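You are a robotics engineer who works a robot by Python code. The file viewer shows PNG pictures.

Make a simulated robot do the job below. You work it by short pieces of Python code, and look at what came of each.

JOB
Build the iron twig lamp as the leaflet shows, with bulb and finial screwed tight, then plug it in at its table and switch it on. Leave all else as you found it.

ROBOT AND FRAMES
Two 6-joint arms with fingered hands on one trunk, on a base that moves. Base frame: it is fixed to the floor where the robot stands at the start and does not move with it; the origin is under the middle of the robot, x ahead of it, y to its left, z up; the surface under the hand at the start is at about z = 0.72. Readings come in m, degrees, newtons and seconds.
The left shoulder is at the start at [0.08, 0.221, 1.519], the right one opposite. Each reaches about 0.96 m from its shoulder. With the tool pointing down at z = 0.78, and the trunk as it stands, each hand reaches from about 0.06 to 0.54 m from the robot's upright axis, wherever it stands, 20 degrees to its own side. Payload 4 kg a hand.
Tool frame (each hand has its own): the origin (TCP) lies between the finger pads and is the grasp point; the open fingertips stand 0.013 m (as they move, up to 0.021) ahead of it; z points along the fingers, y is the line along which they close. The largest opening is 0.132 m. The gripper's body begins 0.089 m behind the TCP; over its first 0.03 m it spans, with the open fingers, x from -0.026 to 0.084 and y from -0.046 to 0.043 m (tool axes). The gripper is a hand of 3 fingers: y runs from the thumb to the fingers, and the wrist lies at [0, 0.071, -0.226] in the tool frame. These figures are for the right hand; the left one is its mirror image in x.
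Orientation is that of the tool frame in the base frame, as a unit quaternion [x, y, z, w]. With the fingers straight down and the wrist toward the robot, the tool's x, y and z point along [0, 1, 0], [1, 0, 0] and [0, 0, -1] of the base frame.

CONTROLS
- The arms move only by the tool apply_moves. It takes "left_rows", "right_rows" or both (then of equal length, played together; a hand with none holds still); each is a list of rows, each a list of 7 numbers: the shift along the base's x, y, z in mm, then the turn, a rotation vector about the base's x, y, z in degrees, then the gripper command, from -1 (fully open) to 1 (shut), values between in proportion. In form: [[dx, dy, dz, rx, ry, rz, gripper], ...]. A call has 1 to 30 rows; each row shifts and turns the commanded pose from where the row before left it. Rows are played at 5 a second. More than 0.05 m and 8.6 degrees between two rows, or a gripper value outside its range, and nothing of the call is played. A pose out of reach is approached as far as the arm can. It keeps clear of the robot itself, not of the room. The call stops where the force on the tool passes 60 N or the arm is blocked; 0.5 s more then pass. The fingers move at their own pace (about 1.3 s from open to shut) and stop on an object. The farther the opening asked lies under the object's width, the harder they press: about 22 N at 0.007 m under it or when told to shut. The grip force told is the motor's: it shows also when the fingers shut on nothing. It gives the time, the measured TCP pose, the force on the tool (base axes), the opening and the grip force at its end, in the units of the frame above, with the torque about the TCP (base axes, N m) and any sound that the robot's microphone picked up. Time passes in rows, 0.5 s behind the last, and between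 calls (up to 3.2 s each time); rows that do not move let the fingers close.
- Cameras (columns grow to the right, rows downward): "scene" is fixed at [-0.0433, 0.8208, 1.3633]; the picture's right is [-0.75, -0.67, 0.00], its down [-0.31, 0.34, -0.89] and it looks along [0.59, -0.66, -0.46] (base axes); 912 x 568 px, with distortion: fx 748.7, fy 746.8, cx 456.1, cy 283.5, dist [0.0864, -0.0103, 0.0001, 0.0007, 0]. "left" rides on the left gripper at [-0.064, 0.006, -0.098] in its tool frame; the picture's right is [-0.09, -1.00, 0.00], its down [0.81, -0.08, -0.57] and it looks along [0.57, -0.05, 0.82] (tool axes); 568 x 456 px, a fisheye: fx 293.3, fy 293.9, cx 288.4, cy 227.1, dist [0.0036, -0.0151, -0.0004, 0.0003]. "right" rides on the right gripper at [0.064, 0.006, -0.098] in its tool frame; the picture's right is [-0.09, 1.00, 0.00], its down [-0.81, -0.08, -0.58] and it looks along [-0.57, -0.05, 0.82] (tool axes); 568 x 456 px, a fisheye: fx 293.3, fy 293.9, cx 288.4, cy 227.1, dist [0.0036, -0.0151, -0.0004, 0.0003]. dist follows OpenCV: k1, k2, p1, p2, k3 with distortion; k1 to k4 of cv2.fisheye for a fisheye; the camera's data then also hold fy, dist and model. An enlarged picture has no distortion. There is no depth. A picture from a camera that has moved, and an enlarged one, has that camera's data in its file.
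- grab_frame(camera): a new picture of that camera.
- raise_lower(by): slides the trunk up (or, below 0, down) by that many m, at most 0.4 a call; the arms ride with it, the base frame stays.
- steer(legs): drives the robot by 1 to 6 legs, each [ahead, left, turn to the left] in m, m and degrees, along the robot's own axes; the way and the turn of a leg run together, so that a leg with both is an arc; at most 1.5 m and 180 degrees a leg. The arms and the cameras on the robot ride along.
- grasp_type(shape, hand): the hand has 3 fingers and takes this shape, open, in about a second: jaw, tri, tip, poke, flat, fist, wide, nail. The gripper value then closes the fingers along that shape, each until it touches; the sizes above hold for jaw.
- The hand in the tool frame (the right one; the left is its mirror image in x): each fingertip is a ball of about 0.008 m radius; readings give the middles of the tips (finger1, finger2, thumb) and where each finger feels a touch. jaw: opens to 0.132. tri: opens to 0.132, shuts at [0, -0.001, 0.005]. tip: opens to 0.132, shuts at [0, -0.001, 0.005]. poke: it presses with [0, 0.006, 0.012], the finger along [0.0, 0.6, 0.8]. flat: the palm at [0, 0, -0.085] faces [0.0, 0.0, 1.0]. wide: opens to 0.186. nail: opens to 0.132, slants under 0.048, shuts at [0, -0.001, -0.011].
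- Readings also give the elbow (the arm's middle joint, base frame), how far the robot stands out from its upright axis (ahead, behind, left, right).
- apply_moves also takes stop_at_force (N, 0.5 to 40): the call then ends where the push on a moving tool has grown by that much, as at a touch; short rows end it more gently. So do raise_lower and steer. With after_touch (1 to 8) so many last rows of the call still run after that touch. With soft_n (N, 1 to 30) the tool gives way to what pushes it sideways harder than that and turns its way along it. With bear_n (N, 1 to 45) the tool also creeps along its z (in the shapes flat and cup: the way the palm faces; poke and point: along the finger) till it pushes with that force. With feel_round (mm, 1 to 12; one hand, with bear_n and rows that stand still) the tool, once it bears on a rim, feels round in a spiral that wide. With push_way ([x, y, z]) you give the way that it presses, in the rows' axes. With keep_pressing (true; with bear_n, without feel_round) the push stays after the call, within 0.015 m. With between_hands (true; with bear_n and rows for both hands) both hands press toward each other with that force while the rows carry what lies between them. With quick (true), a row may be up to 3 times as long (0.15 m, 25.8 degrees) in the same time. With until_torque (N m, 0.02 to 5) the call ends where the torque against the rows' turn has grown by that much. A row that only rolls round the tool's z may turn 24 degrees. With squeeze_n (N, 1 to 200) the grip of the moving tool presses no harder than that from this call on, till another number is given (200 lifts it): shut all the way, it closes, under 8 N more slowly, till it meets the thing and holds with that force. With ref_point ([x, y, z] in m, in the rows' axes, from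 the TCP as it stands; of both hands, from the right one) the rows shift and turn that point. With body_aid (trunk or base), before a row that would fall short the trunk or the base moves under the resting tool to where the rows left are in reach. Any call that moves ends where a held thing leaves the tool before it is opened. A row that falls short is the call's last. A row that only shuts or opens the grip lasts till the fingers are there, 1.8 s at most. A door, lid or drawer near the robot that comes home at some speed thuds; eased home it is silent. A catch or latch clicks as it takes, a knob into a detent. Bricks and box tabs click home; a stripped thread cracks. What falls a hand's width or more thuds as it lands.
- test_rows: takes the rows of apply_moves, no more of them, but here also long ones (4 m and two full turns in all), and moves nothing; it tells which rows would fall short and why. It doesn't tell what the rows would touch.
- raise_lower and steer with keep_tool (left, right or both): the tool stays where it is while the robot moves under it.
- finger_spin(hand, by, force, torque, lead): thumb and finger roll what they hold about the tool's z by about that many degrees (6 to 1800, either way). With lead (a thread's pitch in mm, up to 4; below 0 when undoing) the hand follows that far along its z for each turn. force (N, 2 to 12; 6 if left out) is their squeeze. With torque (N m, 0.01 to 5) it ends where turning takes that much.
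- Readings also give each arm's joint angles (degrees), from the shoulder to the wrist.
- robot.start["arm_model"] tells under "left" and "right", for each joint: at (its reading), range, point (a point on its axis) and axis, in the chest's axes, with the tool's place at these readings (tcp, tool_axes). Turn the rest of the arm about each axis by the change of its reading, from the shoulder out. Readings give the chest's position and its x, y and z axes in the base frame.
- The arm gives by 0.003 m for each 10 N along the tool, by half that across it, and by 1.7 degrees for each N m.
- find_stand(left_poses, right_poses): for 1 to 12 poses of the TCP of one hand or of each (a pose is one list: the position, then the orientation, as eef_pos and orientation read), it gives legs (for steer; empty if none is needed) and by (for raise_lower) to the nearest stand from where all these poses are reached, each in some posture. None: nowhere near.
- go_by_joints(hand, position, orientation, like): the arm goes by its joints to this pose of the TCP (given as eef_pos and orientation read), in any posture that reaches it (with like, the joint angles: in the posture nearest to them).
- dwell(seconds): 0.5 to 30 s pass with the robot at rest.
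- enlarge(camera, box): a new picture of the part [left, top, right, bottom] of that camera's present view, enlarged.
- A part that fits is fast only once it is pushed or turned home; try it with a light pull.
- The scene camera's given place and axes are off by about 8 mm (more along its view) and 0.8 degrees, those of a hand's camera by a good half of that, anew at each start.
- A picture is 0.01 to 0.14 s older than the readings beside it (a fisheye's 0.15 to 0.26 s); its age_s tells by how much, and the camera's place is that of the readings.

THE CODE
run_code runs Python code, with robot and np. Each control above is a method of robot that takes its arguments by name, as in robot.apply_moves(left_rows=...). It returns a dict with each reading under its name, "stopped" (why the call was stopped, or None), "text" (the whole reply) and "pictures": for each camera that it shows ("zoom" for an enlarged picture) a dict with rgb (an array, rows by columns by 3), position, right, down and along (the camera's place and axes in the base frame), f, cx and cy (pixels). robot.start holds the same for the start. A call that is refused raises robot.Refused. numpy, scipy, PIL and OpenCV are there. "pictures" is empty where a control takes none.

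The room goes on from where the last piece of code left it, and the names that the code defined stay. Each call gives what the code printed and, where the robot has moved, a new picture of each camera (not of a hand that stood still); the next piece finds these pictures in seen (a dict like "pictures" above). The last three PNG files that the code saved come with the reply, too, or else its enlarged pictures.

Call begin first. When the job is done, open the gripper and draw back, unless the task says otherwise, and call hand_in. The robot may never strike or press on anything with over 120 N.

Request:
begin()

```text
The code runs in /workdir/runs/start0.
clock: 0.0
left_eef_pos: [0.7287, 0.2205, 0.9888]
left_orientation: [0.685, 0.686, 0.175, 0.174]
left_contact_force: [0.0, 0.6, 0.1]
left_torque: [-0.01, -0.01, 0.01]
left_width: 0.132
left_grasp_force: 0.1
left_shape: jaw
left_fingertips: [[-0.012, 0.074, 0.0056], [0.0121, 0.074, 0.0053], [0.0001, -0.0744, 0.0036]]
left_joint angles: [0.0, 36.6, 0.0, 56.8, 0.0, -104.6, 0.0]
left_elbow: [0.3335, 0.2223, 1.2396]
right_eef_pos: [0.6611, -0.1676, 0.9853]
right_orientation: [0.708, 0.707, -0.001, 0.0]
right_contact_force: [-0.6, 0.7, 0.0]
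right_torque: [0.02, -0.01, -0.01]
right_width: 0.132
right_grasp_force: 0.0
right_shape: jaw
right_fingertips: [[0.0117, 0.0742, 0.0048], [-0.0118, 0.0743, 0.0048], [0.0004, -0.0748, 0.0039]]
right_joint angles: [-4.8, 54.6, 0.0, 21.5, 3.4, -115.8, 5.2]
right_elbow: [0.4051, -0.1948, 1.3342]
trunk travel left (down, up): [-0.772, 0.068]
robot x, y, heading: [-0.0016, -0.005, 0.1]
stands out: [0.807, 0.29, 0.293, 0.298]
chest position: [0.0058, 0.0008, 1.5192]
chest axes: [[1.0, 0.0, -0.0039], [0.0, 1.0, -0.0002], [0.0039, 0.0002, 1.0]]
at 0 s; pictures: scene, right, left
```

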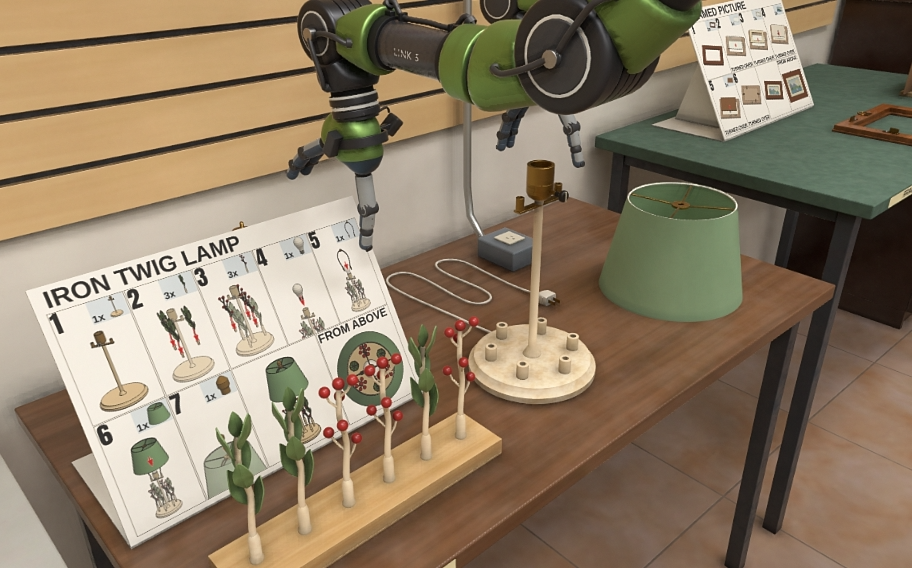

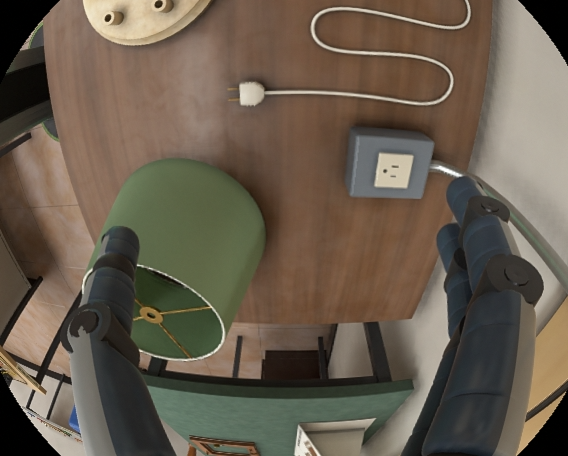

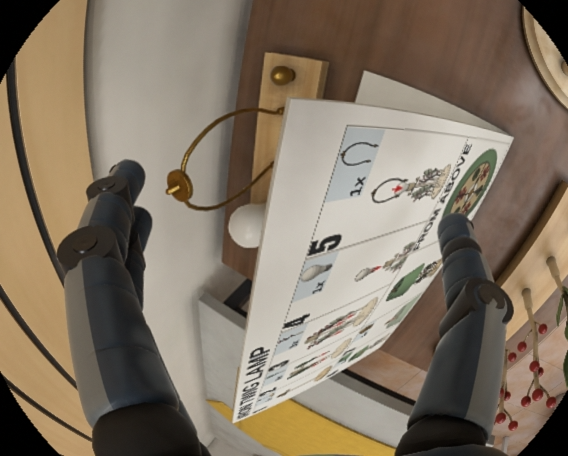

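```python
from PIL import Image
import cv2
def save(p,name,scale=1):
    im=Image.fromarray(p['rgb'] if isinstance(p,dict) else p)
    if scale!=1: im=im.resize((int(im.width*scale),int(im.height*scale)),Image.LANCZOS)
    im.save(name)
for i,b in enumerate([[20,190,240,420],[200,190,420,420],[100,320,420,560]]):
    r=robot.enlarge(camera='scene',box=b)
    p=r['pictures']['zoom']; print(p['rgb'].shape, {k:v for k,v in p.items() if k!='rgb'})
    save(p,f'z{i}.png')
print(robot.start.keys())
print(robot.start['arm_model'])
print({k:v for k,v in robot.start['pictures']['left'].items() if k!='rgb'})
```

```text
(572, 912, 3) {'position': array([-0.0433,  0.8208,  1.3633]), 'right': array([-0.7456, -0.6664,  0.    ]), 'down': array([-0.3052,  0.3414, -0.889 ]), 'along': array([ 0.5924, -0.6628, -0.458 ]), 'f': 1872.5, 'cx': 1130.7, 'cy': 232.5, 'age_s': 0.032}
(572, 912, 3) {'position': array([-0.0433,  0.8208,  1.3633]), 'right': array([-0.7456, -0.6664,  0.    ]), 'down': array([-0.3052,  0.3414, -0.889 ]), 'along': array([ 0.5924, -0.6628, -0.458 ]), 'f': 1860.1, 'cx': 815.9, 'cy': 232.5, 'age_s': 0.032}
(572, 912, 3) {'position': array([-0.0433,  0.8208,  1.3633]), 'right': array([-0.7456, -0.6664,  0.    ]), 'down': array([-0.3052,  0.3414, -0.889 ]), 'along': array([ 0.5924, -0.6628, -0.458 ]), 'f': 1797.3, 'cx': 918.9, 'cy': -86.3, 'age_s': 0.032}
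dict_keys(['stopped', 'text', 'clock', 'left_eef_pos', 'left_orientation', 'left_contact_force', 'left_torque', 'left_width', 'left_grasp_force', 'left_shape', 'left_fingertips', 'left_joint angles', 'left_elbow', 'right_eef_pos', 'right_orientation', 'right_contact_force', 'right_torque', 'right_width', 'right_grasp_force', 'right_shape', 'right_fingertips', 'right_joint angles', 'right_elbow', 'trunk travel left (down, up)', 'robot x, y, heading', 'stands out', 'chest position', 'chest axes', 'pictures', 'arm_model'])
{'left': {'at': [0.01, 36.6, 0.0, 56.81, 0.01, -104.59, 0.05], 'range': [[-107.0, 107.0], [-66.0, 124.0], [0.0, 0.0], [2.0, 147.0], [-164.0, 164.0], [-115.0, 115.0], [-172.0, 172.0]], 'point': [[0.0737, 0.2206, 0.1041], [0.0741, 0.2206, 0.0005], [0.1415, 0.2206, -0.0896], [0.3292, 0.2207, -0.277], [0.4408, 0.2207, -0.3079], [0.6729, 0.2207, -0.2932], [0.6596, 0.2207, -0.3619]], 'axis': [[-0.0039, -0.0002, 1.0], [0.0001, -1.0, -0.0002], [0.0, 0.0, 0.0], [0.0001, -1.0, -0.0002], [-0.998, -0.0001, -0.0633], [0.0001, -1.0, 0.0], [0.1902, 0.0, 0.9818]], 'slides': [False, False, False, False, False, False, False], 'tcp': [0.7206, 0.2208, -0.5248], 'tool_axes': [[-0.0009, 1.0, 0.0002], [0.8743, 0.0007, 0.4854], [0.4854, 0.0006, -0.8743]]}, 'right': {'at': [-4.81, 54.59, 0.0, 21.47, 3.41, -115.79, 5.18], 'range': [[-107.0, 107.0], [-66.0, 124.0], [0.0, 0.0], [2.0, 147.0], [-164.0, 164.0], [-115.0, 115.0], [-172.0, 172.0]], 'point': [[0.0737, -0.2211, 0.104], [0.0741, -0.2211, 0.0004], [0.1657, -0.2134, -0.0644], [0.4013, -0.1936, -0.1847], [0.4983, -0.1854, -0.2475], [0.7234, -0.1665, -0.3027], [0.6787, -0.1665, -0.3566]], 'axis': [[0.0039, 0.0002, -1.0], [0.0839, -0.9965, 0.0002], [0.0, 0.0, 0.0], [0.0839, -0.9965, 0.0002], [0.9681, 0.0814, -0.2372], [0.0697, -0.9959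, -0.0577], [-0.6381, 0.0, -0.7699]], 'slides': [False, False, False, False, False, False, False], 'tcp': [0.6541, -0.1665, -0.5287], 'tool_axes': [[-0.0001, 1.0, 0.0], [1.0, 0.0001, 0.0061], [0.0061, 0.0, -1.0]]}}
{'position': array([0.6873, 0.1565, 1.079 ]), 'right': array([-0.8741, -0.0938, -0.4766]), 'down': array([-0.3427,  0.8144,  0.4683]), 'along': array([ 0.3442,  0.5727, -0.744 ]), 'f': 293.3, 'cx': 288.4, 'cy': 227.1, 'fy': 293.9, 'dist': array([ 0.0036, -0.0151, -0.0004,  0.0003]), 'model': 'fisheye', 'age_s': 0.187}
at 0 s; pictures: z0.png, z1.png, z2.png
```

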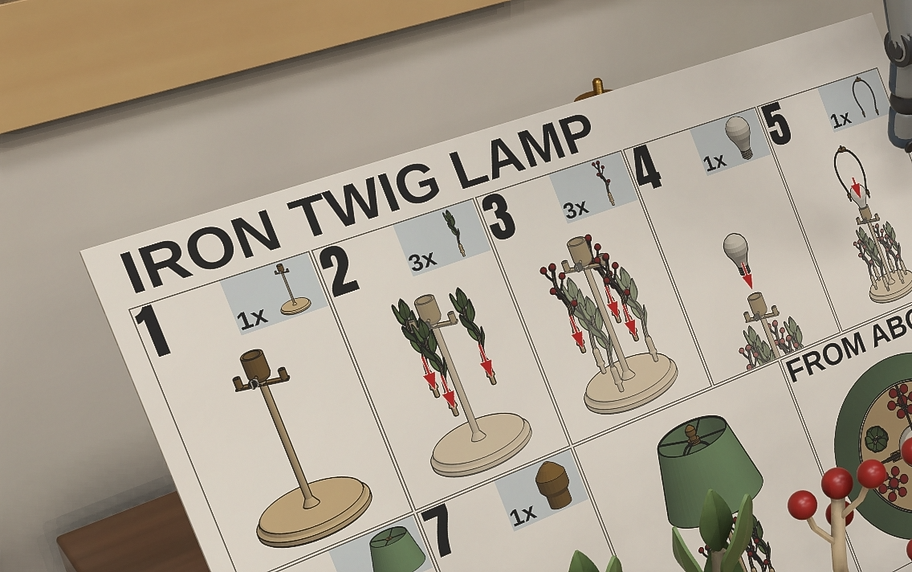

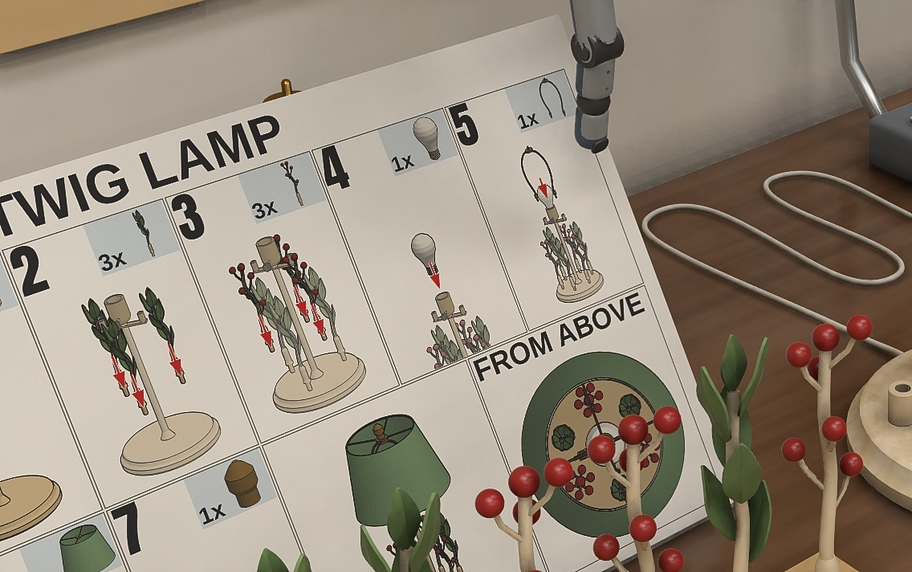

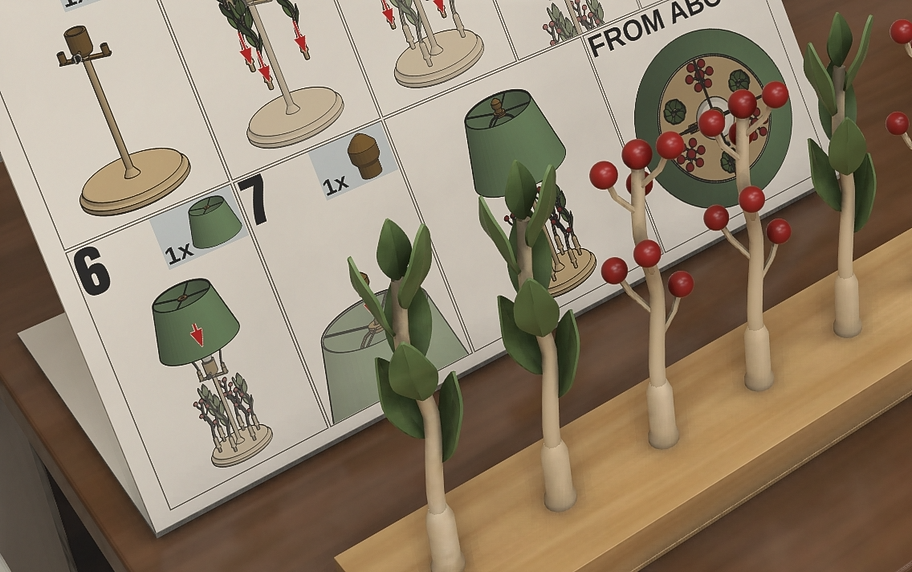

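```python
for i,b in enumerate([[305,300,425,420],[440,300,620,420],[480,140,600,240]]):
    r=robot.enlarge(camera='scene',box=b)
    p=r['pictures']['zoom']
    save(p,f'z{i}.png')
```

```text
at 0 s; pictures: z0.png, z1.png, z2.png
```

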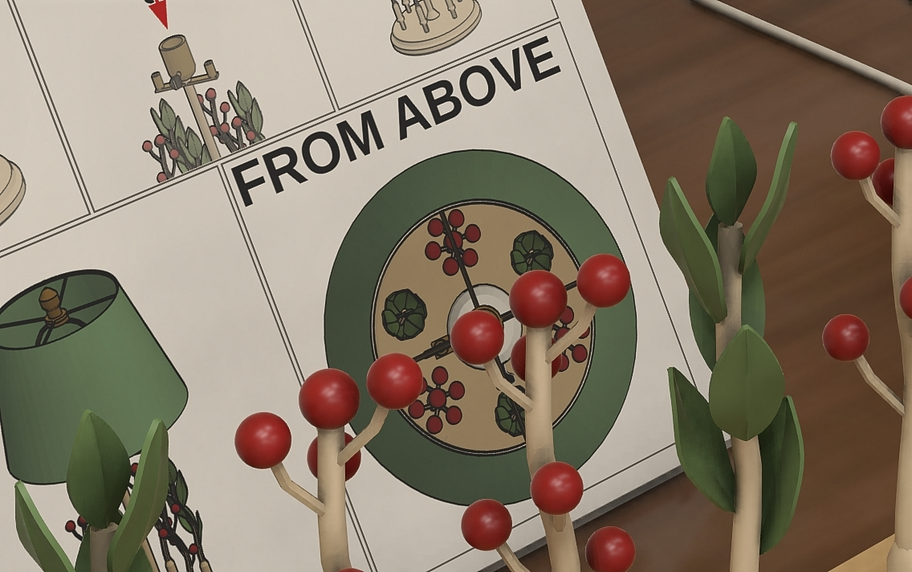

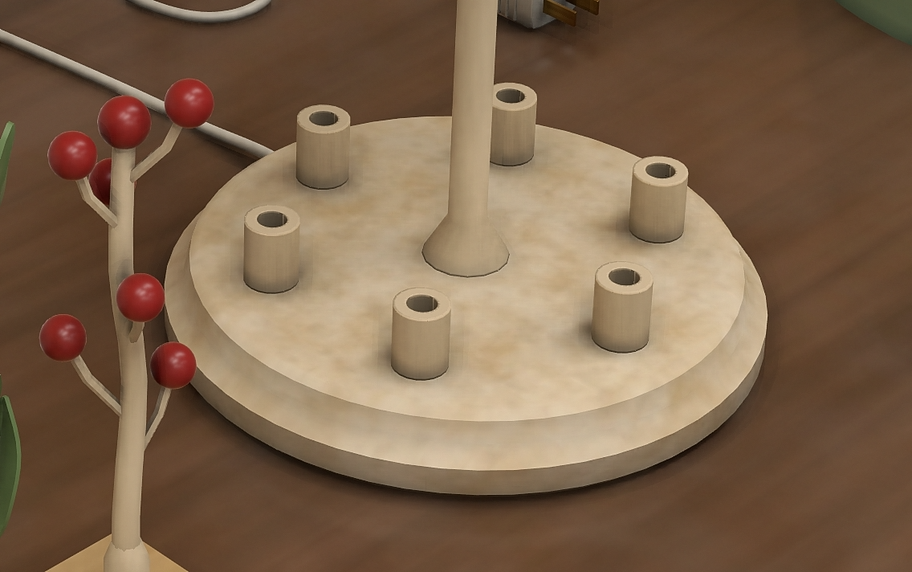

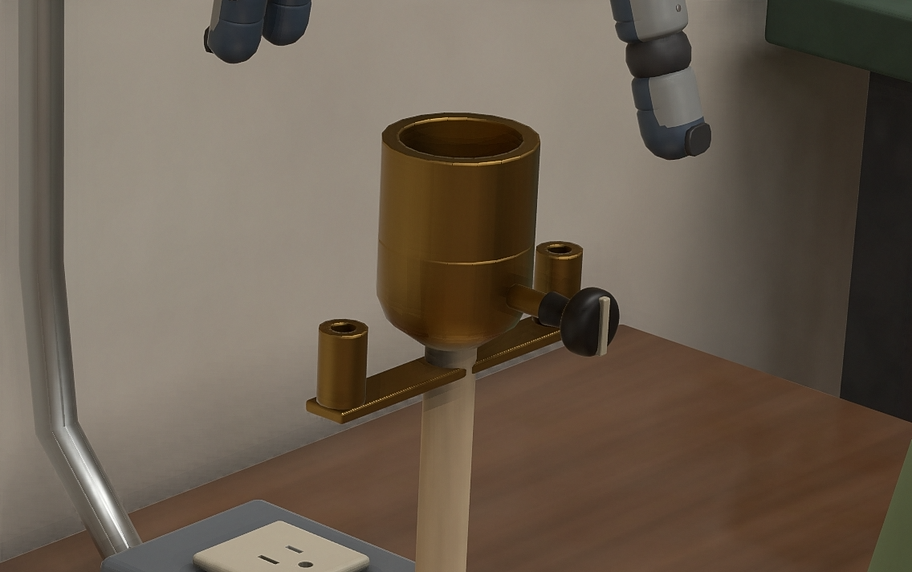

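```python
from scipy.spatial.transform import Rotation as Rot
np.set_printoptions(precision=4,suppress=True,linewidth=160)
def ray(p,u,v):
    f=p['f']; fy=p.get('fy',f)
    K=np.array([[f,0,p['cx']],[0,fy,p['cy']],[0,0,1.]])
    pt=np.array([[[u,v]]],float)
    if p.get('model')=='fisheye':
        x,y=cv2.fisheye.undistortPoints(pt,K,np.array(p['dist'],float).reshape(4,1))[0,0]
    elif 'dist' in p:
        x,y=cv2.undistortPoints(pt,K,np.array(p['dist'],float))[0,0]
    else:
        x,y=(u-p['cx'])/f,(v-p['cy'])/fy
    d=np.array(p['right'])*x+np.array(p['down'])*y+np.array(p['along'])
    return np.array(p['position'],float),d/np.linalg.norm(d)
def onz(p,u,v,z):
    o,d=ray(p,u,v); return o+d*(z-o[2])/d[2]
def proj(p,X):
    X=np.atleast_2d(np.array(X,float))-np.array(p['position'])
    c=np.stack([X@np.array(p['right']),X@np.array(p['down']),X@np.array(p['along'])],1)
    f=p['f']; fy=p.get('fy',f)
    K=np.array([[f,0,p['cx']],[0,fy,p['cy']],[0,0,1.]])
    if p.get('model')=='fisheye':
        uv=cv2.fisheye.projectPoints(c.reshape(-1,1,3),np.zeros(3),np.zeros(3),K,np.array(p['dist'],float).reshape(4,1))[0]
    else:
        uv=cv2.projectPoints(c.reshape(-1,1,3),np.zeros(3),np.zeros(3),K,np.array(p.get('dist',[0,0,0,0,0]),float))[0]
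    return uv.reshape(-1,2)
def tri(obs):
    A=np.zeros((3,3));b=np.zeros(3);rs=[]
    for p,u,v in obs:
        o,d=ray(p,u,v);M=np.eye(3)-np.outer(d,d);A+=M;b+=M@o;rs.append((o,M))
    X=np.linalg.solve(A,b)
    return X,[round(float(np.linalg.norm(M@(X-o)))*1000,1) for o,M in rs]
S0=robot.start['pictures']['scene'];L0=robot.start['pictures']['left'];R0=robot.start['pictures']['right']
print({k:v for k,v in S0.items() if k!='rgb'})
for n,(u,v,z) in dict(base=(531,366,.73),tabl_nearR=(834,285,.72),tab_farR=(573,197,.72),tab_farL=(15,408,.72),shade=(672,285,.72),plug=(548,300,.73),outlet=(508,237,.76),t1=(256,560,.74),t2=(305,532,.74),t3=(349,505,.74),t4=(389,481,.74),t5=(426,458,.74),t6=(461,437,.74),leafL=(133,548,.72),leafR=(413,398,.72)).items():
    print(n,onz(S0,u,v,z))
print(tri([(S0,548,298),(R0,251,94)]))
print(tri([(S0,509,237),(R0,394,170)]))
print(tri([(S0,681,203),(R0,151,314)]))
print(tri([(S0,240,221),(L0,167,191)]))
print(tri([(S0,352,197),(L0,288,99)]))
print(tri([(S0,27,290),(L0,234,421)]))
print(tri([(S0,573,197),(R0,412,318)]))
```

```text
{'position': array([-0.0433,  0.8208,  1.3633]), 'right': array([-0.7456, -0.6664,  0.    ]), 'down': array([-0.3052,  0.3414, -0.889 ]), 'along': array([ 0.5924, -0.6628, -0.458 ]), 'f': 748.7, 'cx': 456.1, 'cy': 283.5, 'fy': 746.8, 'dist': array([ 0.0864, -0.0103,  0.0001,  0.0007,  0.    ]), 'model': 'radial', 'age_s': 0.032}
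base [0.5084 0.033  0.73  ]
tabl_nearR [ 0.2693 -0.5665  0.72  ]
tab_farR [ 0.8829 -0.638   0.72  ]
tab_farL [0.9934 0.5797 0.72  ]
shade [ 0.4862 -0.3725  0.72  ]
plug [ 0.6121 -0.1564  0.73  ]
outlet [ 0.7953 -0.2732  0.76  ]
t1 [0.4968 0.5312 0.74  ]
t2 [0.4891 0.4738 0.74  ]
t3 [0.4839 0.4154 0.74  ]
t4 [0.4782 0.3578 0.74  ]
t5 [0.4736 0.2988 0.74  ]
t6 [0.468  0.2392 0.74  ]
leafL [0.6301 0.599  0.72  ]
leafR [0.5941 0.201  0.72  ]
(array([ 0.617 , -0.157 ,  0.7314]), [3.6, 3.6])
(array([ 0.78  , -0.2511,  0.7718]), [3.3, 3.3])
(array([ 0.4828, -0.3498,  0.8889]), [0.9, 0.9])
(array([0.8661, 0.2735, 0.9425]), [0.6, 0.6])
(array([0.7343, 0.174 , 0.9867]), [1.6, 1.6])
(array([0.7798, 0.5863, 0.9842]), [1.4, 1.4])
(array([ 0.8978, -0.6501,  0.7091]), [7.3, 7.3])
at 0 s; pictures: none, as the robot has not moved
```

```python
import time
AM=robot.start['arm_model']
from scipy.optimize import least_squares
def rotm(a,deg):
    a=np.array(a,float);n=np.linalg.norm(a)
    if n<1e-6: return np.eye(3)
    a=a/n;t=np.radians(deg);K=np.array([[0,-a[2],a[1]],[a[2],0,-a[0]],[-a[1],a[0],0]])
    return np.eye(3)+np.sin(t)*K+(1-np.cos(t))*K@K
def fk_chest(h,q):
    m=AM[h];R=np.eye(3);t=np.zeros(3);pts=[]
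    for i in range(7):
        p=np.array(m['point'][i]);pts.append(R@p+t)
        if i==2: continue
        Ri=rotm(m['axis'][i],q[i]-m['at'][i])
        t=R@(p-Ri@p)+t;R=R@Ri
    return R@np.array(m['tcp'])+t,R@np.array(m['tool_axes']).T,np.array(pts)
ST=dict(robot.start)
def chest(st=None):
    st=st or ST
    return np.array(st['chest position']),np.array(st['chest axes']).T
def fk(h,q,ch=None):
    c,C=ch or chest();p,R,pts=fk_chest(h,q)
    return c+C@p,C@R,pts@C.T+c
for h in('left','right'):
    p,R,pts=fk(h,ST[h+'_joint angles']);print(p,ST[h+'_eef_pos']);print(R,Rot.from_quat(ST[h+'_orientation']).as_matrix());print(pts); print((pts-p)@R)
print(robot.start['text'])
print([a for a in dir(robot) if not a.startswith('_')])
for i,(c,b) in enumerate([('left',[150,30,350,260]),('right',[200,60,450,220]),('left',[400,130,540,250])]):
    r=robot.enlarge(camera=c,box=b)
    save(r['pictures']['zoom'],f'z{i}.png')
```

```text
[0.7243 0.2213 0.9915] [0.7287, 0.2205, 0.9888]
[[ 0.0001  0.8764  0.4817]
 [ 1.     -0.0001 -0.0001]
 [ 0.      0.4817 -0.8764]] [[-0.0017  0.8783  0.4781]
 [ 1.      0.001   0.0017]
 [ 0.001   0.4781 -0.8783]]
[[0.0799 0.2214 1.623 ]
 [0.0799 0.2214 1.5194]
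 [0.147  0.2214 1.429 ]
 [0.3339 0.2214 1.2409]
 [0.4454 0.2214 1.2095]
 [0.6776 0.2213 1.2233]
 [0.664  0.2213 1.1546]]
[[ 0.     -0.2605 -0.8638]
 [-0.     -0.3104 -0.773 ]
 [-0.     -0.2952 -0.6615]
 [ 0.     -0.222  -0.4066]
 [-0.     -0.1394 -0.3254]
 [-0.      0.0707 -0.2256]
 [-0.      0.0257 -0.172 ]]
[ 0.6581 -0.166   0.9882] [0.6611, -0.1676, 0.9853]
[[ 0.0003  1.      0.0027]
 [ 1.     -0.0003 -0.0005]
 [-0.0005  0.0027 -1.    ]] [[ 0.0014  1.     -0.0014]
 [ 1.     -0.0014 -0.0014]
 [-0.0014 -0.0014 -1.    ]]
[[ 0.0799 -0.2203  1.623 ]
 [ 0.0799 -0.2203  1.5194]
 [ 0.1713 -0.2126  1.4542]
 [ 0.4064 -0.1929  1.333 ]
 [ 0.5032 -0.1847  1.2699]
 [ 0.7281 -0.1659  1.214 ]
 [ 0.6833 -0.1659  1.1602]]
[[-0.0548 -0.5764 -0.6363]
 [-0.0548 -0.5767 -0.5327]
 [-0.0471 -0.4855 -0.4673]
 [-0.0272 -0.2507 -0.3455]
 [-0.019  -0.1541 -0.2821]
 [-0.      0.0707 -0.2256]
 [-0.      0.0257 -0.172 ]]
clock: 0.0
left_eef_pos: [0.7287, 0.2205, 0.9888]
left_orientation: [0.685, 0.686, 0.175, 0.174]
left_contact_force: [0.0, 0.6, 0.1]
left_torque: [-0.01, -0.01, 0.01]
left_width: 0.132
left_grasp_force: 0.1
left_shape: jaw
left_fingertips: [[-0.012, 0.074, 0.0056], [0.0121, 0.074, 0.0053], [0.0001, -0.0744, 0.0036]]
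left_joint angles: [0.0, 36.6, 0.0, 56.8, 0.0, -104.6, 0.0]
left_elbow: [0.3335, 0.2223, 1.2396]
right_eef_pos: [0.6611, -0.1676, 0.9853]
right_orientation: [0.708, 0.707, -0.001, 0.0]
right_contact_force: [-0.6, 0.7, 0.0]
right_torque: [0.02, -0.01, -0.01]
right_width: 0.132
right_grasp_force: 0.0
right_shape: jaw
right_fingertips: [[0.0117, 0.0742, 0.0048], [-0.0118, 0.0743, 0.0048], [0.0004, -0.0748, 0.0039]]
right_joint angles: [-4.8, 54.6, 0.0, 21.5, 3.4, -115.8, 5.2]
right_elbow: [0.4051, -0.1948, 1.3342]
trunk travel left (down, up): [-0.772, 0.068]
robot x, y, heading: [-0.0016, -0.005, 0.1]
stands out: [0.807, 0.29, 0.293, 0.298]
chest position: [0.0058, 0.0008, 1.5192]
chest axes: [[1.0, 0.0, -0.0039], [0.0, 1.0, -0.0002], [0.0039, 0.0002, 1.0]]
['Refused', 'start']
at 0 s; pictures: z0.png, z1.png, z2.png
```

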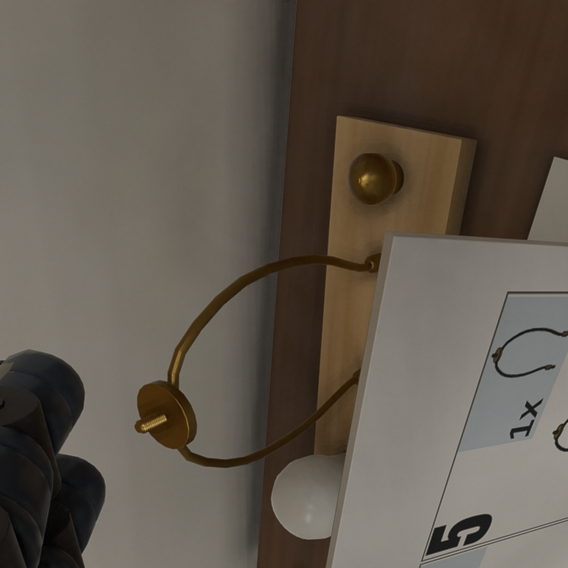

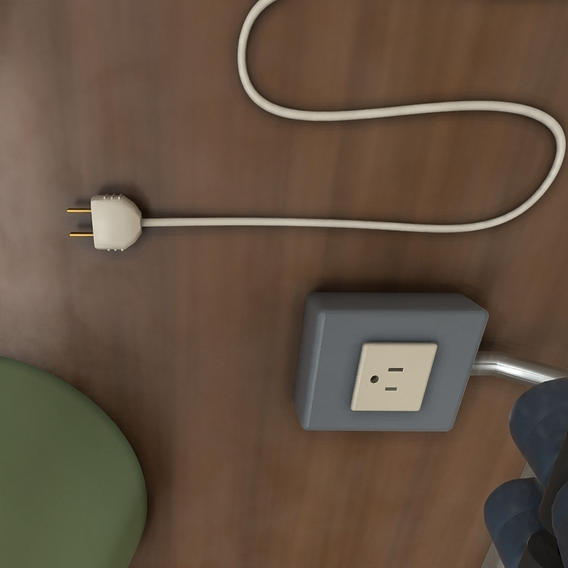

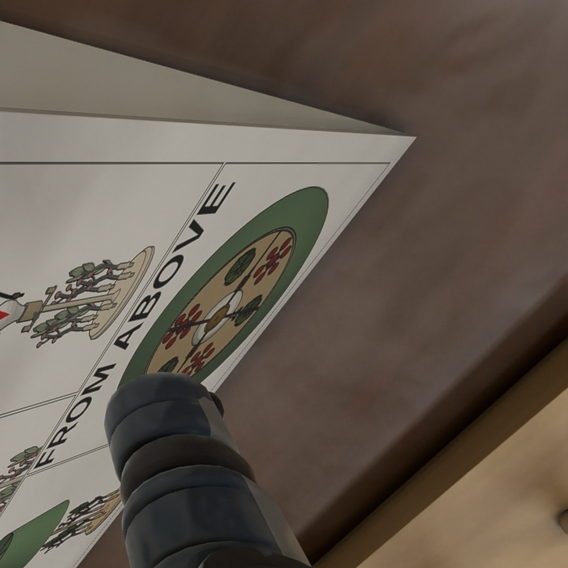

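```python
JI=[0,1,3,4,5,6]
def fkJ(h,q):
    m=AM[h];R=np.eye(3);t=np.zeros(3);P=[];A=[]
    for i in JI:
        p=np.array(m['point'][i]);a=np.array(m['axis'][i]);a=a/np.linalg.norm(a)
        P.append(R@p+t);A.append(R@a)
        Ri=rotm(a,q[i]-m['at'][i]);t=R@(p-Ri@p)+t;R=R@Ri
    x=R@np.array(m['tcp'])+t;P=np.array(P);A=np.array(A)
    return x,R@np.array(m['tool_axes']).T,np.vstack([np.cross(A,x-P).T,A.T])
def ik1(h,pos,R,q0,ch=None,it=60,clip=True):
    c,C=ch or chest();pt=C.T@(np.array(pos)-c);Rt=C.T@R
    q=np.array(q0,float);rg=np.array(AM[h]['range'])
    W=np.array([1,1,1,.3,.3,.3])
    for k in range(it):
        x,Rc,J=fkJ(h,q)
        e=np.r_[pt-x,Rot.from_matrix(Rt@Rc.T).as_rotvec()]*W
        if np.linalg.norm(e)<2e-4: return q,True
        J=J*W[:,None]
        d=J.T@np.linalg.solve(J@J.T+1e-4*np.eye(6),e)
        s=np.abs(d).max()
        if s>.5:d*=.5/s
        q[JI]+=np.degrees(d)
        if clip:q=np.clip(q,rg[:,0],rg[:,1])
    return q,False
SEEDS=[[0,20,0,70,a,b,c] for a in(-110,0,110) for b in(-60,60) for c in(-110,0,110)]
def ikall(h,pos,R,ch=None):
    out=[]
    for s in SEEDS:
        q,ok=ik1(h,pos,R,s,ch,40)
        if ok and not any(np.abs(q-o).max()<3 for o in out): out.append(q)
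    return out
def margin(h,q):
    rg=np.array(AM[h]['range'])[JI];q=np.array(q)[JI]
    return min((q-rg[:,0]).min(),(rg[:,1]-q).min())
GR={'left':-1.,'right':-1.}
def upd(r):
    for k,v in r.items():
        if k not in('pictures',): ST[k]=v
    return r
def pose(h):
    return np.array(ST[h+'_eef_pos'],float),Rot.from_quat(ST[h+'_orientation']).as_matrix()
def rep(h,r=None):
    r=r or ST
    print(h,'p',np.array(r[h+'_eef_pos']),'z',pose(h)[1][:,2].round(3),'y',pose(h)[1][:,1].round(3),'F',r[h+'_contact_force'],'T',r[h+'_torque'],'w',r[h+'_width'],'g',r[h+'_grasp_force'],'q',r[h+'_joint angles'],'stop',r.get('stopped'))
def mkrows(dp,rv,g,step=.03,ang=6.,n=None):
    n=n or int(max(1,np.ceil(np.linalg.norm(dp)/step),np.ceil(np.linalg.norm(rv)/ang)))
    return [[float(x) for x in np.r_[np.array(dp)*1000/n,np.array(rv)/n,g]] for _ in range(n)]
def play(h,rows,**kw):
    for i in range(0,len(rows),30):
        r=upd(robot.apply_moves(**{h+'_rows':rows[i:i+30]},**kw))
        GR[h]=rows[min(i+29,len(rows)-1)][6]
        if r['stopped']: break
    return r
def rel(h,dp,rv=(0,0,0),g=None,step=.03,ang=6.,n=None,quiet=False,**kw):
    g=GR[h] if g is None else g
    r=play(h,mkrows(np.array(dp,float),np.array(rv,float),g,step,ang,n),**kw)
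    if not quiet: rep(h)
    return r
def goto(h,pos=None,R=None,**kw):
    p,Rc=pose(h)
    dp=np.zeros(3) if pos is None else np.array(pos)-p
    rv=np.zeros(3) if R is None else Rot.from_matrix(R@Rc.T).as_rotvec(degrees=True)
    return rel(h,dp,rv,**kw)
r=rel('left',[-0.03,0,0.12]);print(r['text'])
r=rel('right',[-0.03,0,0.12])
```

```text
left p [0.7143 0.2226 1.045 ] z [ 0.477  0.    -0.879] y [0.879 0.001 0.477] F [-0.2, 0.2, -0.7] T [0.02, 0.02, 0.01] w 0.132 g 0.1 q [0.1, 34.4, 0.0, 70.1, 0.0, -115.8, 0.0] stop None
clock: 1.4
left_eef_pos: [0.7143, 0.2226, 1.045]
left_orientation: [0.685, 0.686, 0.174, 0.174]
left_contact_force: [-0.2, 0.2, -0.7]
left_torque: [0.02, 0.02, 0.01]
left_width: 0.132
left_grasp_force: 0.1
left_shape: jaw
left_fingertips: [[-0.012, 0.074, 0.0056], [0.0121, 0.074, 0.0053], [0.0001, -0.0744, 0.0036]]
left_joint angles: [0.1, 34.4, 0.0, 70.1, 0.0, -115.8, 0.0]
left_elbow: [0.3266, 0.2216, 1.2326]
left hand out of reach, approached as far as the arm can: row 3 (row 3: joint 5 at its end (1 is at the shoulder); short by 0.016 m and 0.0 degrees)
right_eef_pos: [0.6616, -0.1676, 0.9851]
right_orientation: [0.708, 0.707, -0.001, -0.001]
right_contact_force: [0.9, -0.2, -0.2]
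right_torque: [0.0, 0.03, -0.02]
right_width: 0.132
right_grasp_force: 0.0
right_shape: jaw
right_fingertips: [[0.0117, 0.0742, 0.0048], [-0.0118, 0.0743, 0.0048], [0.0004, -0.0748, 0.0039]]
right_joint angles: [-4.8, 55.6, 0.0, 19.4, 3.4, -114.8, 5.1]
right_elbow: [0.4073, -0.194, 1.3348]
left joints allow a turn about the tool's z of: [170.0, -170.0]
trunk travel left (down, up): [-0.772, 0.068]
robot x, y, heading: [-0.0016, -0.005, 0.1]
stands out: [0.793, 0.29, 0.293, 0.298]
chest position: [0.0057, 0.0008, 1.5192]
chest axes: [[1.0, 0.0, -0.0038], [0.0, 1.0, -0.0002], [0.0038, 0.0002, 1.0]]
right p [ 0.6612 -0.1654  0.9872] z [-0.003  0.    -1.   ] y [ 1.    -0.001 -0.003] F [0.1, 0.4, -0.9] T [0.0, 0.02, -0.01] w 0.132 g 0.1 q [-4.8, 54.5, 0.0, 21.9, 3.4, -116.3, 5.2] stop None
at 3 s; pictures: scene, left
```

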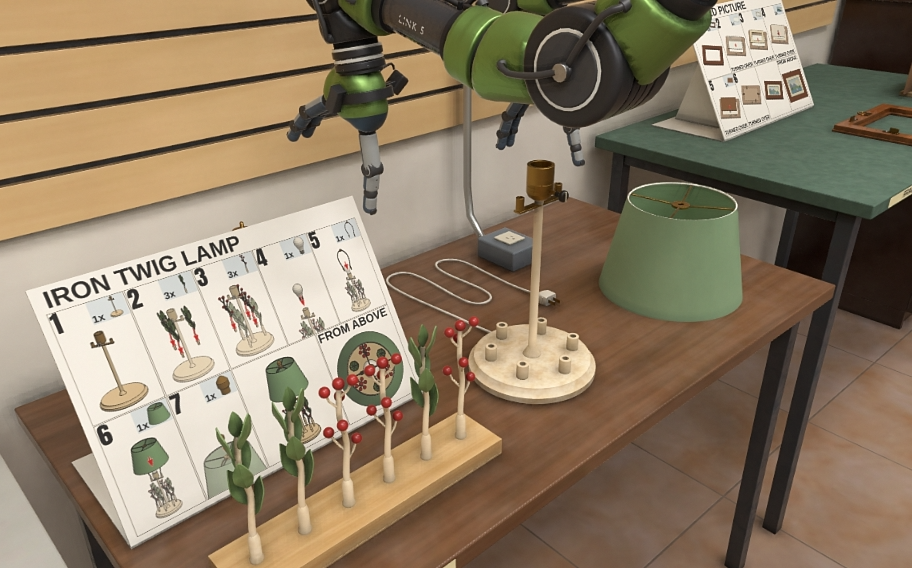

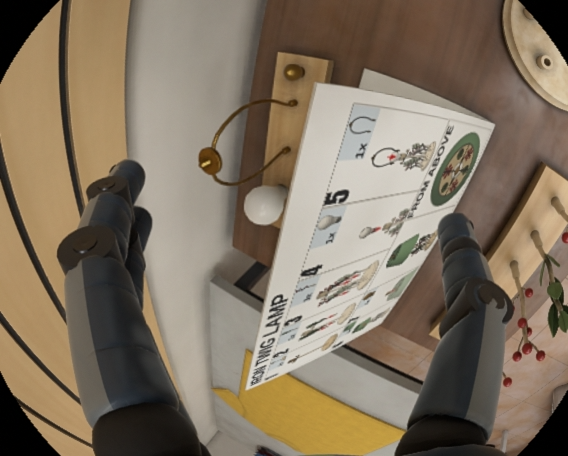

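```python
TA=np.radians(-5.5);U=np.array([np.cos(TA),np.sin(TA),0]);V=np.array([-np.sin(TA),np.cos(TA),0]);Z=np.array([0,0,1.])
def tf(P): P=np.atleast_2d(P);return np.stack([P@U,P@V,P[:,2]],1)
def sd_box(Q,lo,hi):
    c=(np.array(lo)+hi)/2;e=(np.array(hi)-lo)/2;d=np.abs(Q-c)-e
    return np.linalg.norm(np.maximum(d,0),axis=1)+np.minimum(d.max(1),0)
def sd_cyl(P,c,r,z0,z1):
    d=np.stack([np.linalg.norm(P[:,:2]-np.array(c[:2]),axis=1)-r,np.abs(P[:,2]-(z0+z1)/2)-(z1-z0)/2],1)
    return np.linalg.norm(np.maximum(d,0),axis=1)+np.minimum(d.max(1),0)
def sd_seg(P,a,b,r):
    a=np.array(a);b=np.array(b);t=np.clip((P-a)@(b-a)/((b-a)@(b-a)),0,1);return np.linalg.norm(P-a-t[:,None]*(b-a),axis=1)-r
def sd_leaf(P):
    Q=tf(P);a=np.array([.57,.72]);b=np.array([.718,.988]);X=Q[:,[0,2]]
    t=np.clip((X-a)@(b-a)/((b-a)@(b-a)),0,1);d=np.linalg.norm(X-a-t[:,None]*(b-a),axis=1)
    a=np.array([.76,.72]);b=np.array([.68,.92])
    t=np.clip((X-a)@(b-a)/((b-a)@(b-a)),0,1);d=np.minimum(d,np.linalg.norm(X-a-t[:,None]*(b-a),axis=1))
    dv=np.maximum(np.abs(Q[:,1]-.452)-.212,0);return np.hypot(d,dv)-.002
ENV={'table':lambda P:sd_box(tf(P),[.32,-.55,.66],[.94,.68,.72]),
 'wall':lambda P:.96-tf(P)[:,0],
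 'leaflet':sd_leaf,
 'twigs':lambda P:sd_box(tf(P),[.41,.25,.72],[.475,.61,.925]),
 'lamp':lambda P:np.minimum(np.minimum(sd_cyl(P,[.51,.033],.012,.72,1.),sd_cyl(P,[.51,.033],.045,.95,1.03)),sd_cyl(P,[.51,.033],.095,.72,.765)),
 'shade':lambda P:sd_cyl(P,[.483,-.35],.125,.72,.895),
 'outlet':lambda P:sd_cyl(P,[.785,-.255],.06,.72,.775),
 'harp':lambda P:sd_seg(P,[.866,.273,.74],[.866,.273,.90],.05),
 'table2':lambda P:sd_box(P,[.15,-1.6,.0],[.95,-.66,.86]),
}
def hand_spheres(h,w=.132):
    s=1 if h=='right' else -1;a=w/2+.008;k=max(.035,a*.55+.03)
    L=[]
    for x,sg in((.012,1),(-.012,1),(0,-1)):
        for t in np.linspace(0,1,4): L.append([x,sg*(a+(k-a)*t),.005-.055*t,.008+.003*t])
        for t in (.5,1): L.append([x,sg*(k+(.033-k)*t),-.05-.05*t,.013])
    L+=[[0,.018,-.112,.03],[0,-.018,-.112,.03],[0,0,-.135,.042],[s*.064,.006,-.108,.024],[s*.05,.006,-.13,.025],[0,.026,-.172,.042],[0,.048,-.2,.05],[0,.071,-.226,.062]]
    return np.array(L)
def body(h,q,ch=None,w=.132,extra=None):
    p,R,pts=fk(h,q,ch);S=hand_spheres(h,w)
    if extra is not None:S=np.vstack([S,extra])
    P=[S[:,:3]@R.T+p];r=[S[:,3]]
    for a,b,ra,rb in((pts[1],pts[3],.075,.085),(pts[3],pts[4],.085,.06),(pts[4],pts[5],.055,.055)):
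        t=np.linspace(0,1,6)[:,None];P.append(a+(b-a)*t);r.append(ra+(rb-ra)*t[:,0])
    return np.vstack(P),np.concatenate(r)
def clear(h,q,ch=None,w=.132,skip=(),extra=None,other=True,full=False):
    P,r=body(h,q,ch,w,extra);o={}
    for k,f in ENV.items():
        if k not in skip:o[k]=float((f(P)-r).min())
    if other:
        h2='left' if h=='right' else 'right'
        P2,r2=body(h2,ST[h2+'_joint angles'],ch,ST[h2+'_width'])
        o['arm']=float((np.linalg.norm(P[:,None]-P2[None],axis=2)-r[:,None]-r2[None]).min())
    if full:return {k:round(v,3) for k,v in o.items() if v<.08}
    k=min(o,key=o.get);return round(o[k],3),k
def jpath(h,q1,q0=None,**kw):
    q0=np.array(ST[h+'_joint angles'] if q0 is None else q0,float)
    return min(clear(h,q0+(np.array(q1)-q0)*t,**kw) for t in np.linspace(0.04,1,25))
def cpath(h,pos,R,start=None,n=12,**kw):
    if start is None: q=np.array(ST[h+'_joint angles'],float);p0,R0=pose(h)
    else: q=np.array(start,float);p0,R0,_=fk(h,q,kw.get('ch'))
    rv=Rot.from_matrix(R@R0.T).as_rotvec();best=(9,'');mm=999;jump=0
    for t in np.linspace(0,1,n+1)[1:]:
        q2,ok=ik1(h,p0+(np.array(pos)-p0)*t,Rot.from_rotvec(rv*t).as_matrix()@R0,q,kw.get('ch'))
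        if not ok:return dict(ok=False,t=t,q=q2.round())
        jump=max(jump,np.abs(q2-q).max());q=q2
        best=min(best,clear(h,q,**kw));mm=min(mm,margin(h,q))
    return dict(ok=True,clear=best,margin=round(mm,1),jump=round(jump),q=q.round(1))
def camT(h):
    p=robot.start['pictures'][h];t=np.array(robot.start[h+'_eef_pos']);R=Rot.from_quat(robot.start[h+'_orientation']).as_matrix()
    return R.T@(p['position']-t),R.T@np.stack([p['right'],p['down'],p['along']],1)
CAM={h:camT(h) for h in('left','right')};print(CAM)
def lookposes(h,cpos,tgt,top=5,rolls=range(0,360,20),**kw):
    cpos=np.array(cpos,float);a=np.array(tgt)-cpos;a/=np.linalg.norm(a)
    r0=np.cross(a,Z) if abs(a[2])<.98 else np.cross(a,[1,0,0]);r0/=np.linalg.norm(r0);out=[]
    qc=np.array(ST[h+'_joint angles'])
    for roll in rolls:
        r=rotm(a,roll)@r0;Rc=np.stack([r,np.cross(a,r),a],1);R=Rot.from_matrix(Rc@CAM[h][1].T).as_matrix();p=cpos-R@CAM[h][0]
        for q in ikall(h,p,R):
            c=clear(h,q,**kw)
            if c[0]>.015 and margin(h,q)>4:
                out.append(dict(roll=roll,p=p,R=R,q=q,c=c,m=round(margin(h,q)),d=round(np.abs(q-qc).max())))
    out.sort(key=lambda o:o['d']);out=out[:top]
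    for o in out:
        o['path']=jpath(h,o['q'],**kw);print(o['roll'],o['p'].round(3),o['q'].round(),o['c'],o['m'],o['d'],o['path'])
    return out
def gj(h,p,R,q):
    r=upd(robot.go_by_joints(hand=h,position=[float(x) for x in p],orientation=[float(x) for x in Rot.from_matrix(R).as_quat()],like=[float(x) for x in q]));rep(h);return r
t=time.time()
o=lookposes('left',[.50,.22,1.15],[.63,.24,.78],top=10)
print(time.time()-t)
```

```text
{'left': (array([-0.0638,  0.0067, -0.0991]), array([[-0.0928,  0.8155,  0.5713],
       [-0.9957, -0.0762, -0.0528],
       [ 0.0005, -0.5738,  0.819 ]])), 'right': (array([ 0.065 ,  0.0079, -0.0975]), array([[-0.0902, -0.8147, -0.5729],
       [ 0.9959, -0.074 , -0.0516],
       [-0.0003, -0.5752,  0.818 ]]))}
40 [0.542 0.223 1.04 ] [  19.   -4.    0.  110.   50. -102.   25.] (0.076, 'lamp') 13 50 (0.055, 'leaflet')
20 [0.543 0.224 1.04 ] [ 16. -10.   0. 114.  51. -83.  39.] (0.069, 'lamp') 32 51 (0.052, 'leaflet')
0 [0.543 0.226 1.04 ] [ 10. -16.   0. 117.  48. -62.  55.] (0.067, 'lamp') 30 55 (0.052, 'leaflet')
340 [0.543 0.227 1.04 ] [ -0. -18.   0. 117.  32. -41.  82.] (0.073, 'lamp') 30 82 (0.047, 'leaflet')
220 [0.536 0.229 1.038] [ -15.   16.    0.   91.  -55. -100. -129.] (0.069, 'lamp') 15 129 (0.049, 'lamp')
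320 [0.542 0.229 1.04 ] [-10. -16.   0. 116.  -6. -33. 130.] (0.084, 'twigs') 31 130 (0.042, 'leaflet')
240 [0.537 0.23  1.038] [ -19.   10.    0.   96.  -58.  -88. -140.] (0.075, 'lamp') 27 140 (0.036, 'lamp')
260 [0.538 0.23  1.039] [ -21.    3.    0.  102.  -57.  -74. -152.] (0.075, 'twigs') 20 152 (0.025, 'lamp')
340 [0.543 0.227 1.04 ] [  -0.  -18.    0.  117. -149.   41.  -98.] (0.073, 'lamp') 15 157 (0.035, 'leaflet')
300 [0.541 0.23  1.04 ] [-17. -11.   0. 113. 142.  43.  -8.] (0.078, 'twigs') 22 158 (0.045, 'leaflet')
5.91314172744751
at 3 s; pictures: none, as the robot has not moved
```

```python
PICS=[]
def snap(h,box=None,name=None,scale=1):
    r=robot.grab_frame(camera=h) if box is None else robot.enlarge(camera=h,box=[float(b) for b in box])
    p=dict(r['pictures'][h if box is None else 'zoom']);p['cam']=h
    p['st']={k:v for k,v in ST.items() if k not in('arm_model','text')}
    PICS.append(p);p['id']=len(PICS)-1
    if name:save(p,name,scale)
    return p
def zoomat(h,X,half,name=None,base=None):
    b=base or snap(h);u,v=proj(b,X)[0];H,W=b['rgb'].shape[:2]
    u=np.clip(u,half,W-half);v=np.clip(v,half,H-half)
    return snap(h,[u-half,v-half,u+half,v+half],name)
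snap('left');snap('right')
k=o[2];gj('left',k['p'],k['R'],k['q'])
a=snap('left');print({k:v for k,v in a.items() if k not in('rgb','st')})
zoomat('left',[.62,.25,.78],50,'z0.png',a)
snap('left',[100,60,340,300],'z1.png')
```

```text
left p [0.5441 0.2256 1.0418] z [ 0.805  0.126 -0.579] y [-0.1    0.992  0.077] F [-0.6, 0.4, -0.5] T [0.0, 0.02, -0.02] w 0.132 g 0.1 q [9.7, -16.1, 0.0, 117.4, 47.4, -61.8, 54.9] stop None
{'position': array([0.5006, 0.2191, 1.1505]), 'right': array([ 0.1523, -0.9883, -0.0031]), 'down': array([-0.9319, -0.1426, -0.3336]), 'along': array([ 0.3292,  0.0537, -0.9427]), 'f': 293.3, 'cx': 288.4, 'cy': 227.1, 'fy': 293.9, 'dist': array([ 0.0036, -0.0151, -0.0004,  0.0003]), 'model': 'fisheye', 'age_s': 0.193, 'cam': 'left', 'id': 2}
at 5 s; pictures: scene, left, z0.png, z1.png
```

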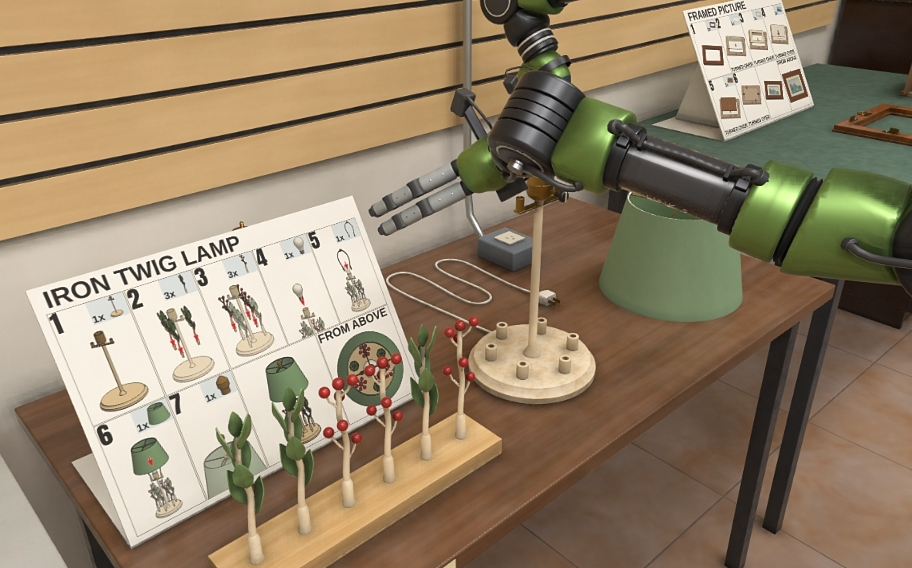

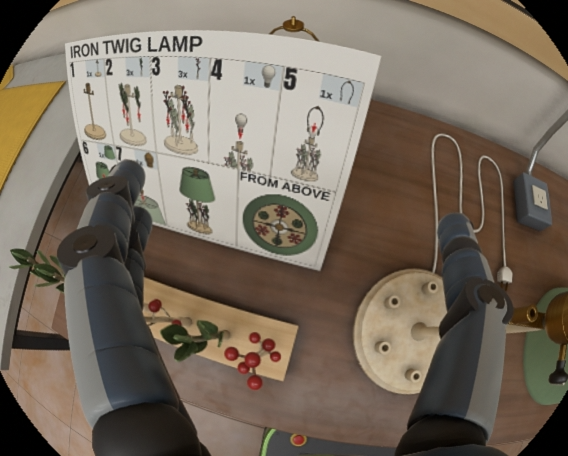

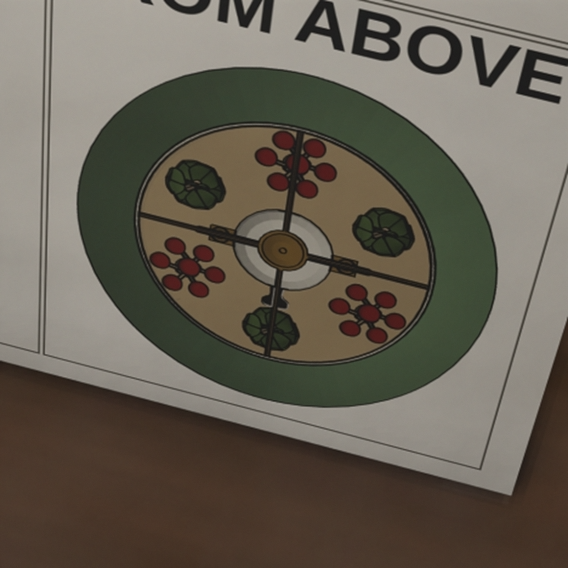

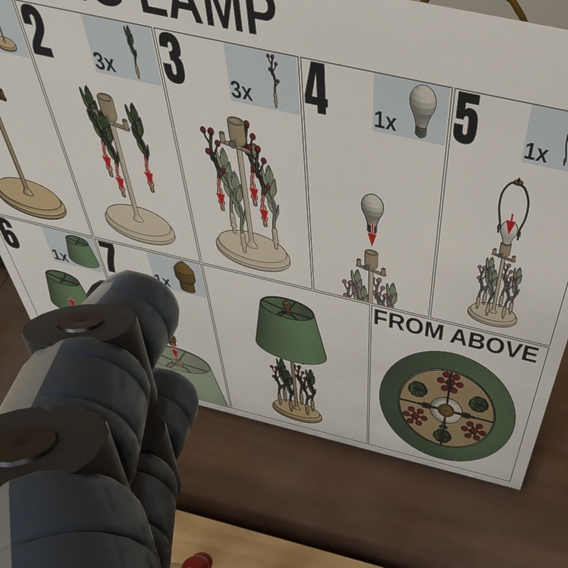

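```python
def tcp_from_cam(p):
    h=p['cam'];s=1 if h=='right' else -1
    Rc=np.stack([p['right'],p['down'],p['along']],1);R=Rc@CAM[h][1].T
    return np.array(p['position'])-R@np.array([s*.064,.006,-.098]),R
for p in PICS[:3]:
    h=p['cam'];print(tcp_from_cam(p)[0],p['st'][h+'_eef_pos'],fk(h,p['st'][h+'_joint angles'],chest(p['st']))[0])
o=lookposes('right',[.42,-.13,1.17],[.51,.03,.85],top=8)
```

```text
[0.7168 0.2232 1.0473] [0.7141, 0.2228, 1.045] [0.7102 0.2224 1.0491]
[ 0.662  -0.1652  0.9866] [0.6612, -0.1654, 0.9872] [ 0.6575 -0.166   0.9897]
[0.5425 0.2258 1.0413] [0.5441, 0.2256, 1.0418] [0.5398 0.2247 1.0426]
20 [ 0.449 -0.076  1.07 ] [  11.  -14.    0.  113.   75. -103.   28.] (0.082, 'lamp') 12 92 (0.037, 'lamp')
40 [ 0.45  -0.077  1.07 ] [  7. -21.   0. 119.  76. -84.  40.] (0.07, 'lamp') 28 98 (0.014, 'lamp')
60 [ 0.451 -0.077  1.07 ] [ -1. -27.   0. 124.  73. -61.  56.] (0.063, 'lamp') 23 103 (-0.011, 'lamp')
80 [ 0.452 -0.078  1.069] [-14. -29.   0. 128.  54. -37.  86.] (0.062, 'lamp') 19 107 (-0.016, 'lamp')
200 [ 0.448 -0.082  1.067] [ -26.    8.    0.  113.  -31. -111. -129.] (0.082, 'lamp') 4 134 (-0.002, 'lamp')
100 [ 0.452 -0.079  1.069] [-26. -26.   0. 130.   7. -31. 144.] (0.062, 'lamp') 17 138 (0.005, 'lamp')
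180 [ 0.449 -0.082  1.067] [ -31.    3.    0.  119.  -34.  -98. -139.] (0.096, 'lamp') 17 145 (-0.018, 'lamp')
80 [ 0.452 -0.078  1.069] [ -14.  -29.    0.  128. -126.   37.  -94.] (0.062, 'lamp') 19 153 (0.06, 'lamp')
at 5 s; pictures: none, as the robot has not moved
```

```python
def jmove(h,q1,p1=None,R1=None,g=None,step=.035,ang=7.,**kw):
    g=GR[h] if g is None else g
    q0=np.array(ST[h+'_joint angles'],float);q1=np.array(q1,float)
    pa,Ra=pose(h);pf,Rf,_=fk(h,q0);pe,Re,_=fk(h,q1)
    p1=pe if p1 is None else np.array(p1);R1=Re if R1 is None else R1
    for n in range(1,200):
        rows=[];pp,Rp=pa,Ra;ok=True
        for t in np.linspace(0,1,n+1)[1:]:
            p,R,_=fk(h,q0+(q1-q0)*t);p=p+(pa-pf)*(1-t)+(p1-pe)*t
            R=Rot.from_matrix(R).as_matrix() if t<1 else R1
            rv=Rot.from_matrix(R@Rp.T).as_rotvec(degrees=True)
            if np.linalg.norm(p-pp)>step or np.linalg.norm(rv)>ang: ok=False;break
            rows.append([float(x) for x in np.r_[(p-pp)*1000,rv,g]]);pp,Rp=p,R
        if ok:break
    r=play(h,rows,**kw);rep(h)
    for l in r['text'].split('\n'):
        if 'reach' in l or 'sound' in l or 'heard' in l:print(l)
    return r
def jgo(h,k,**kw): return jmove(h,k['q'],k['p'],k['R'],**kw)
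# via point: higher
k=o[0]
qv=np.array([-4,25,0,75,35,-95,15.])
print(fk('right',qv)[0],jpath('right',qv),jpath('right',k['q'],qv))
jmove('right',qv)
jgo('right',k)
a=snap('right');z=zoomat('right',[.51,.033,.76],75,'z0.png',a);z2=zoomat('right',[.51,.033,1.0],75,'z1.png',a)
```

```text
[ 0.7083 -0.0673  1.0348] (0.087, 'lamp') (0.012, 'lamp')
right p [ 0.7055 -0.0684  1.0372] z [ 0.653  0.376 -0.658] y [ 0.75  -0.442  0.492] F [0.1, 0.0, 0.0] T [0.03, 0.0, -0.01] w 0.132 g 0.1 q [-3.9, 23.9, 0.0, 77.3, 35.0, -95.9, 15.6] stop None
right p [ 0.4494 -0.0761  1.069 ] z [ 0.601  0.669 -0.438] y [ 0.711 -0.698 -0.09 ] F [0.6, 0.4, -0.5] T [0.04, 0.01, 0.01] w 0.132 g 0.0 q [11.1, -14.2, 0.0, 113.2, 75.3, -103.0, 27.0] stop None
at 11 s; pictures: scene, right, z0.png, z1.png
```

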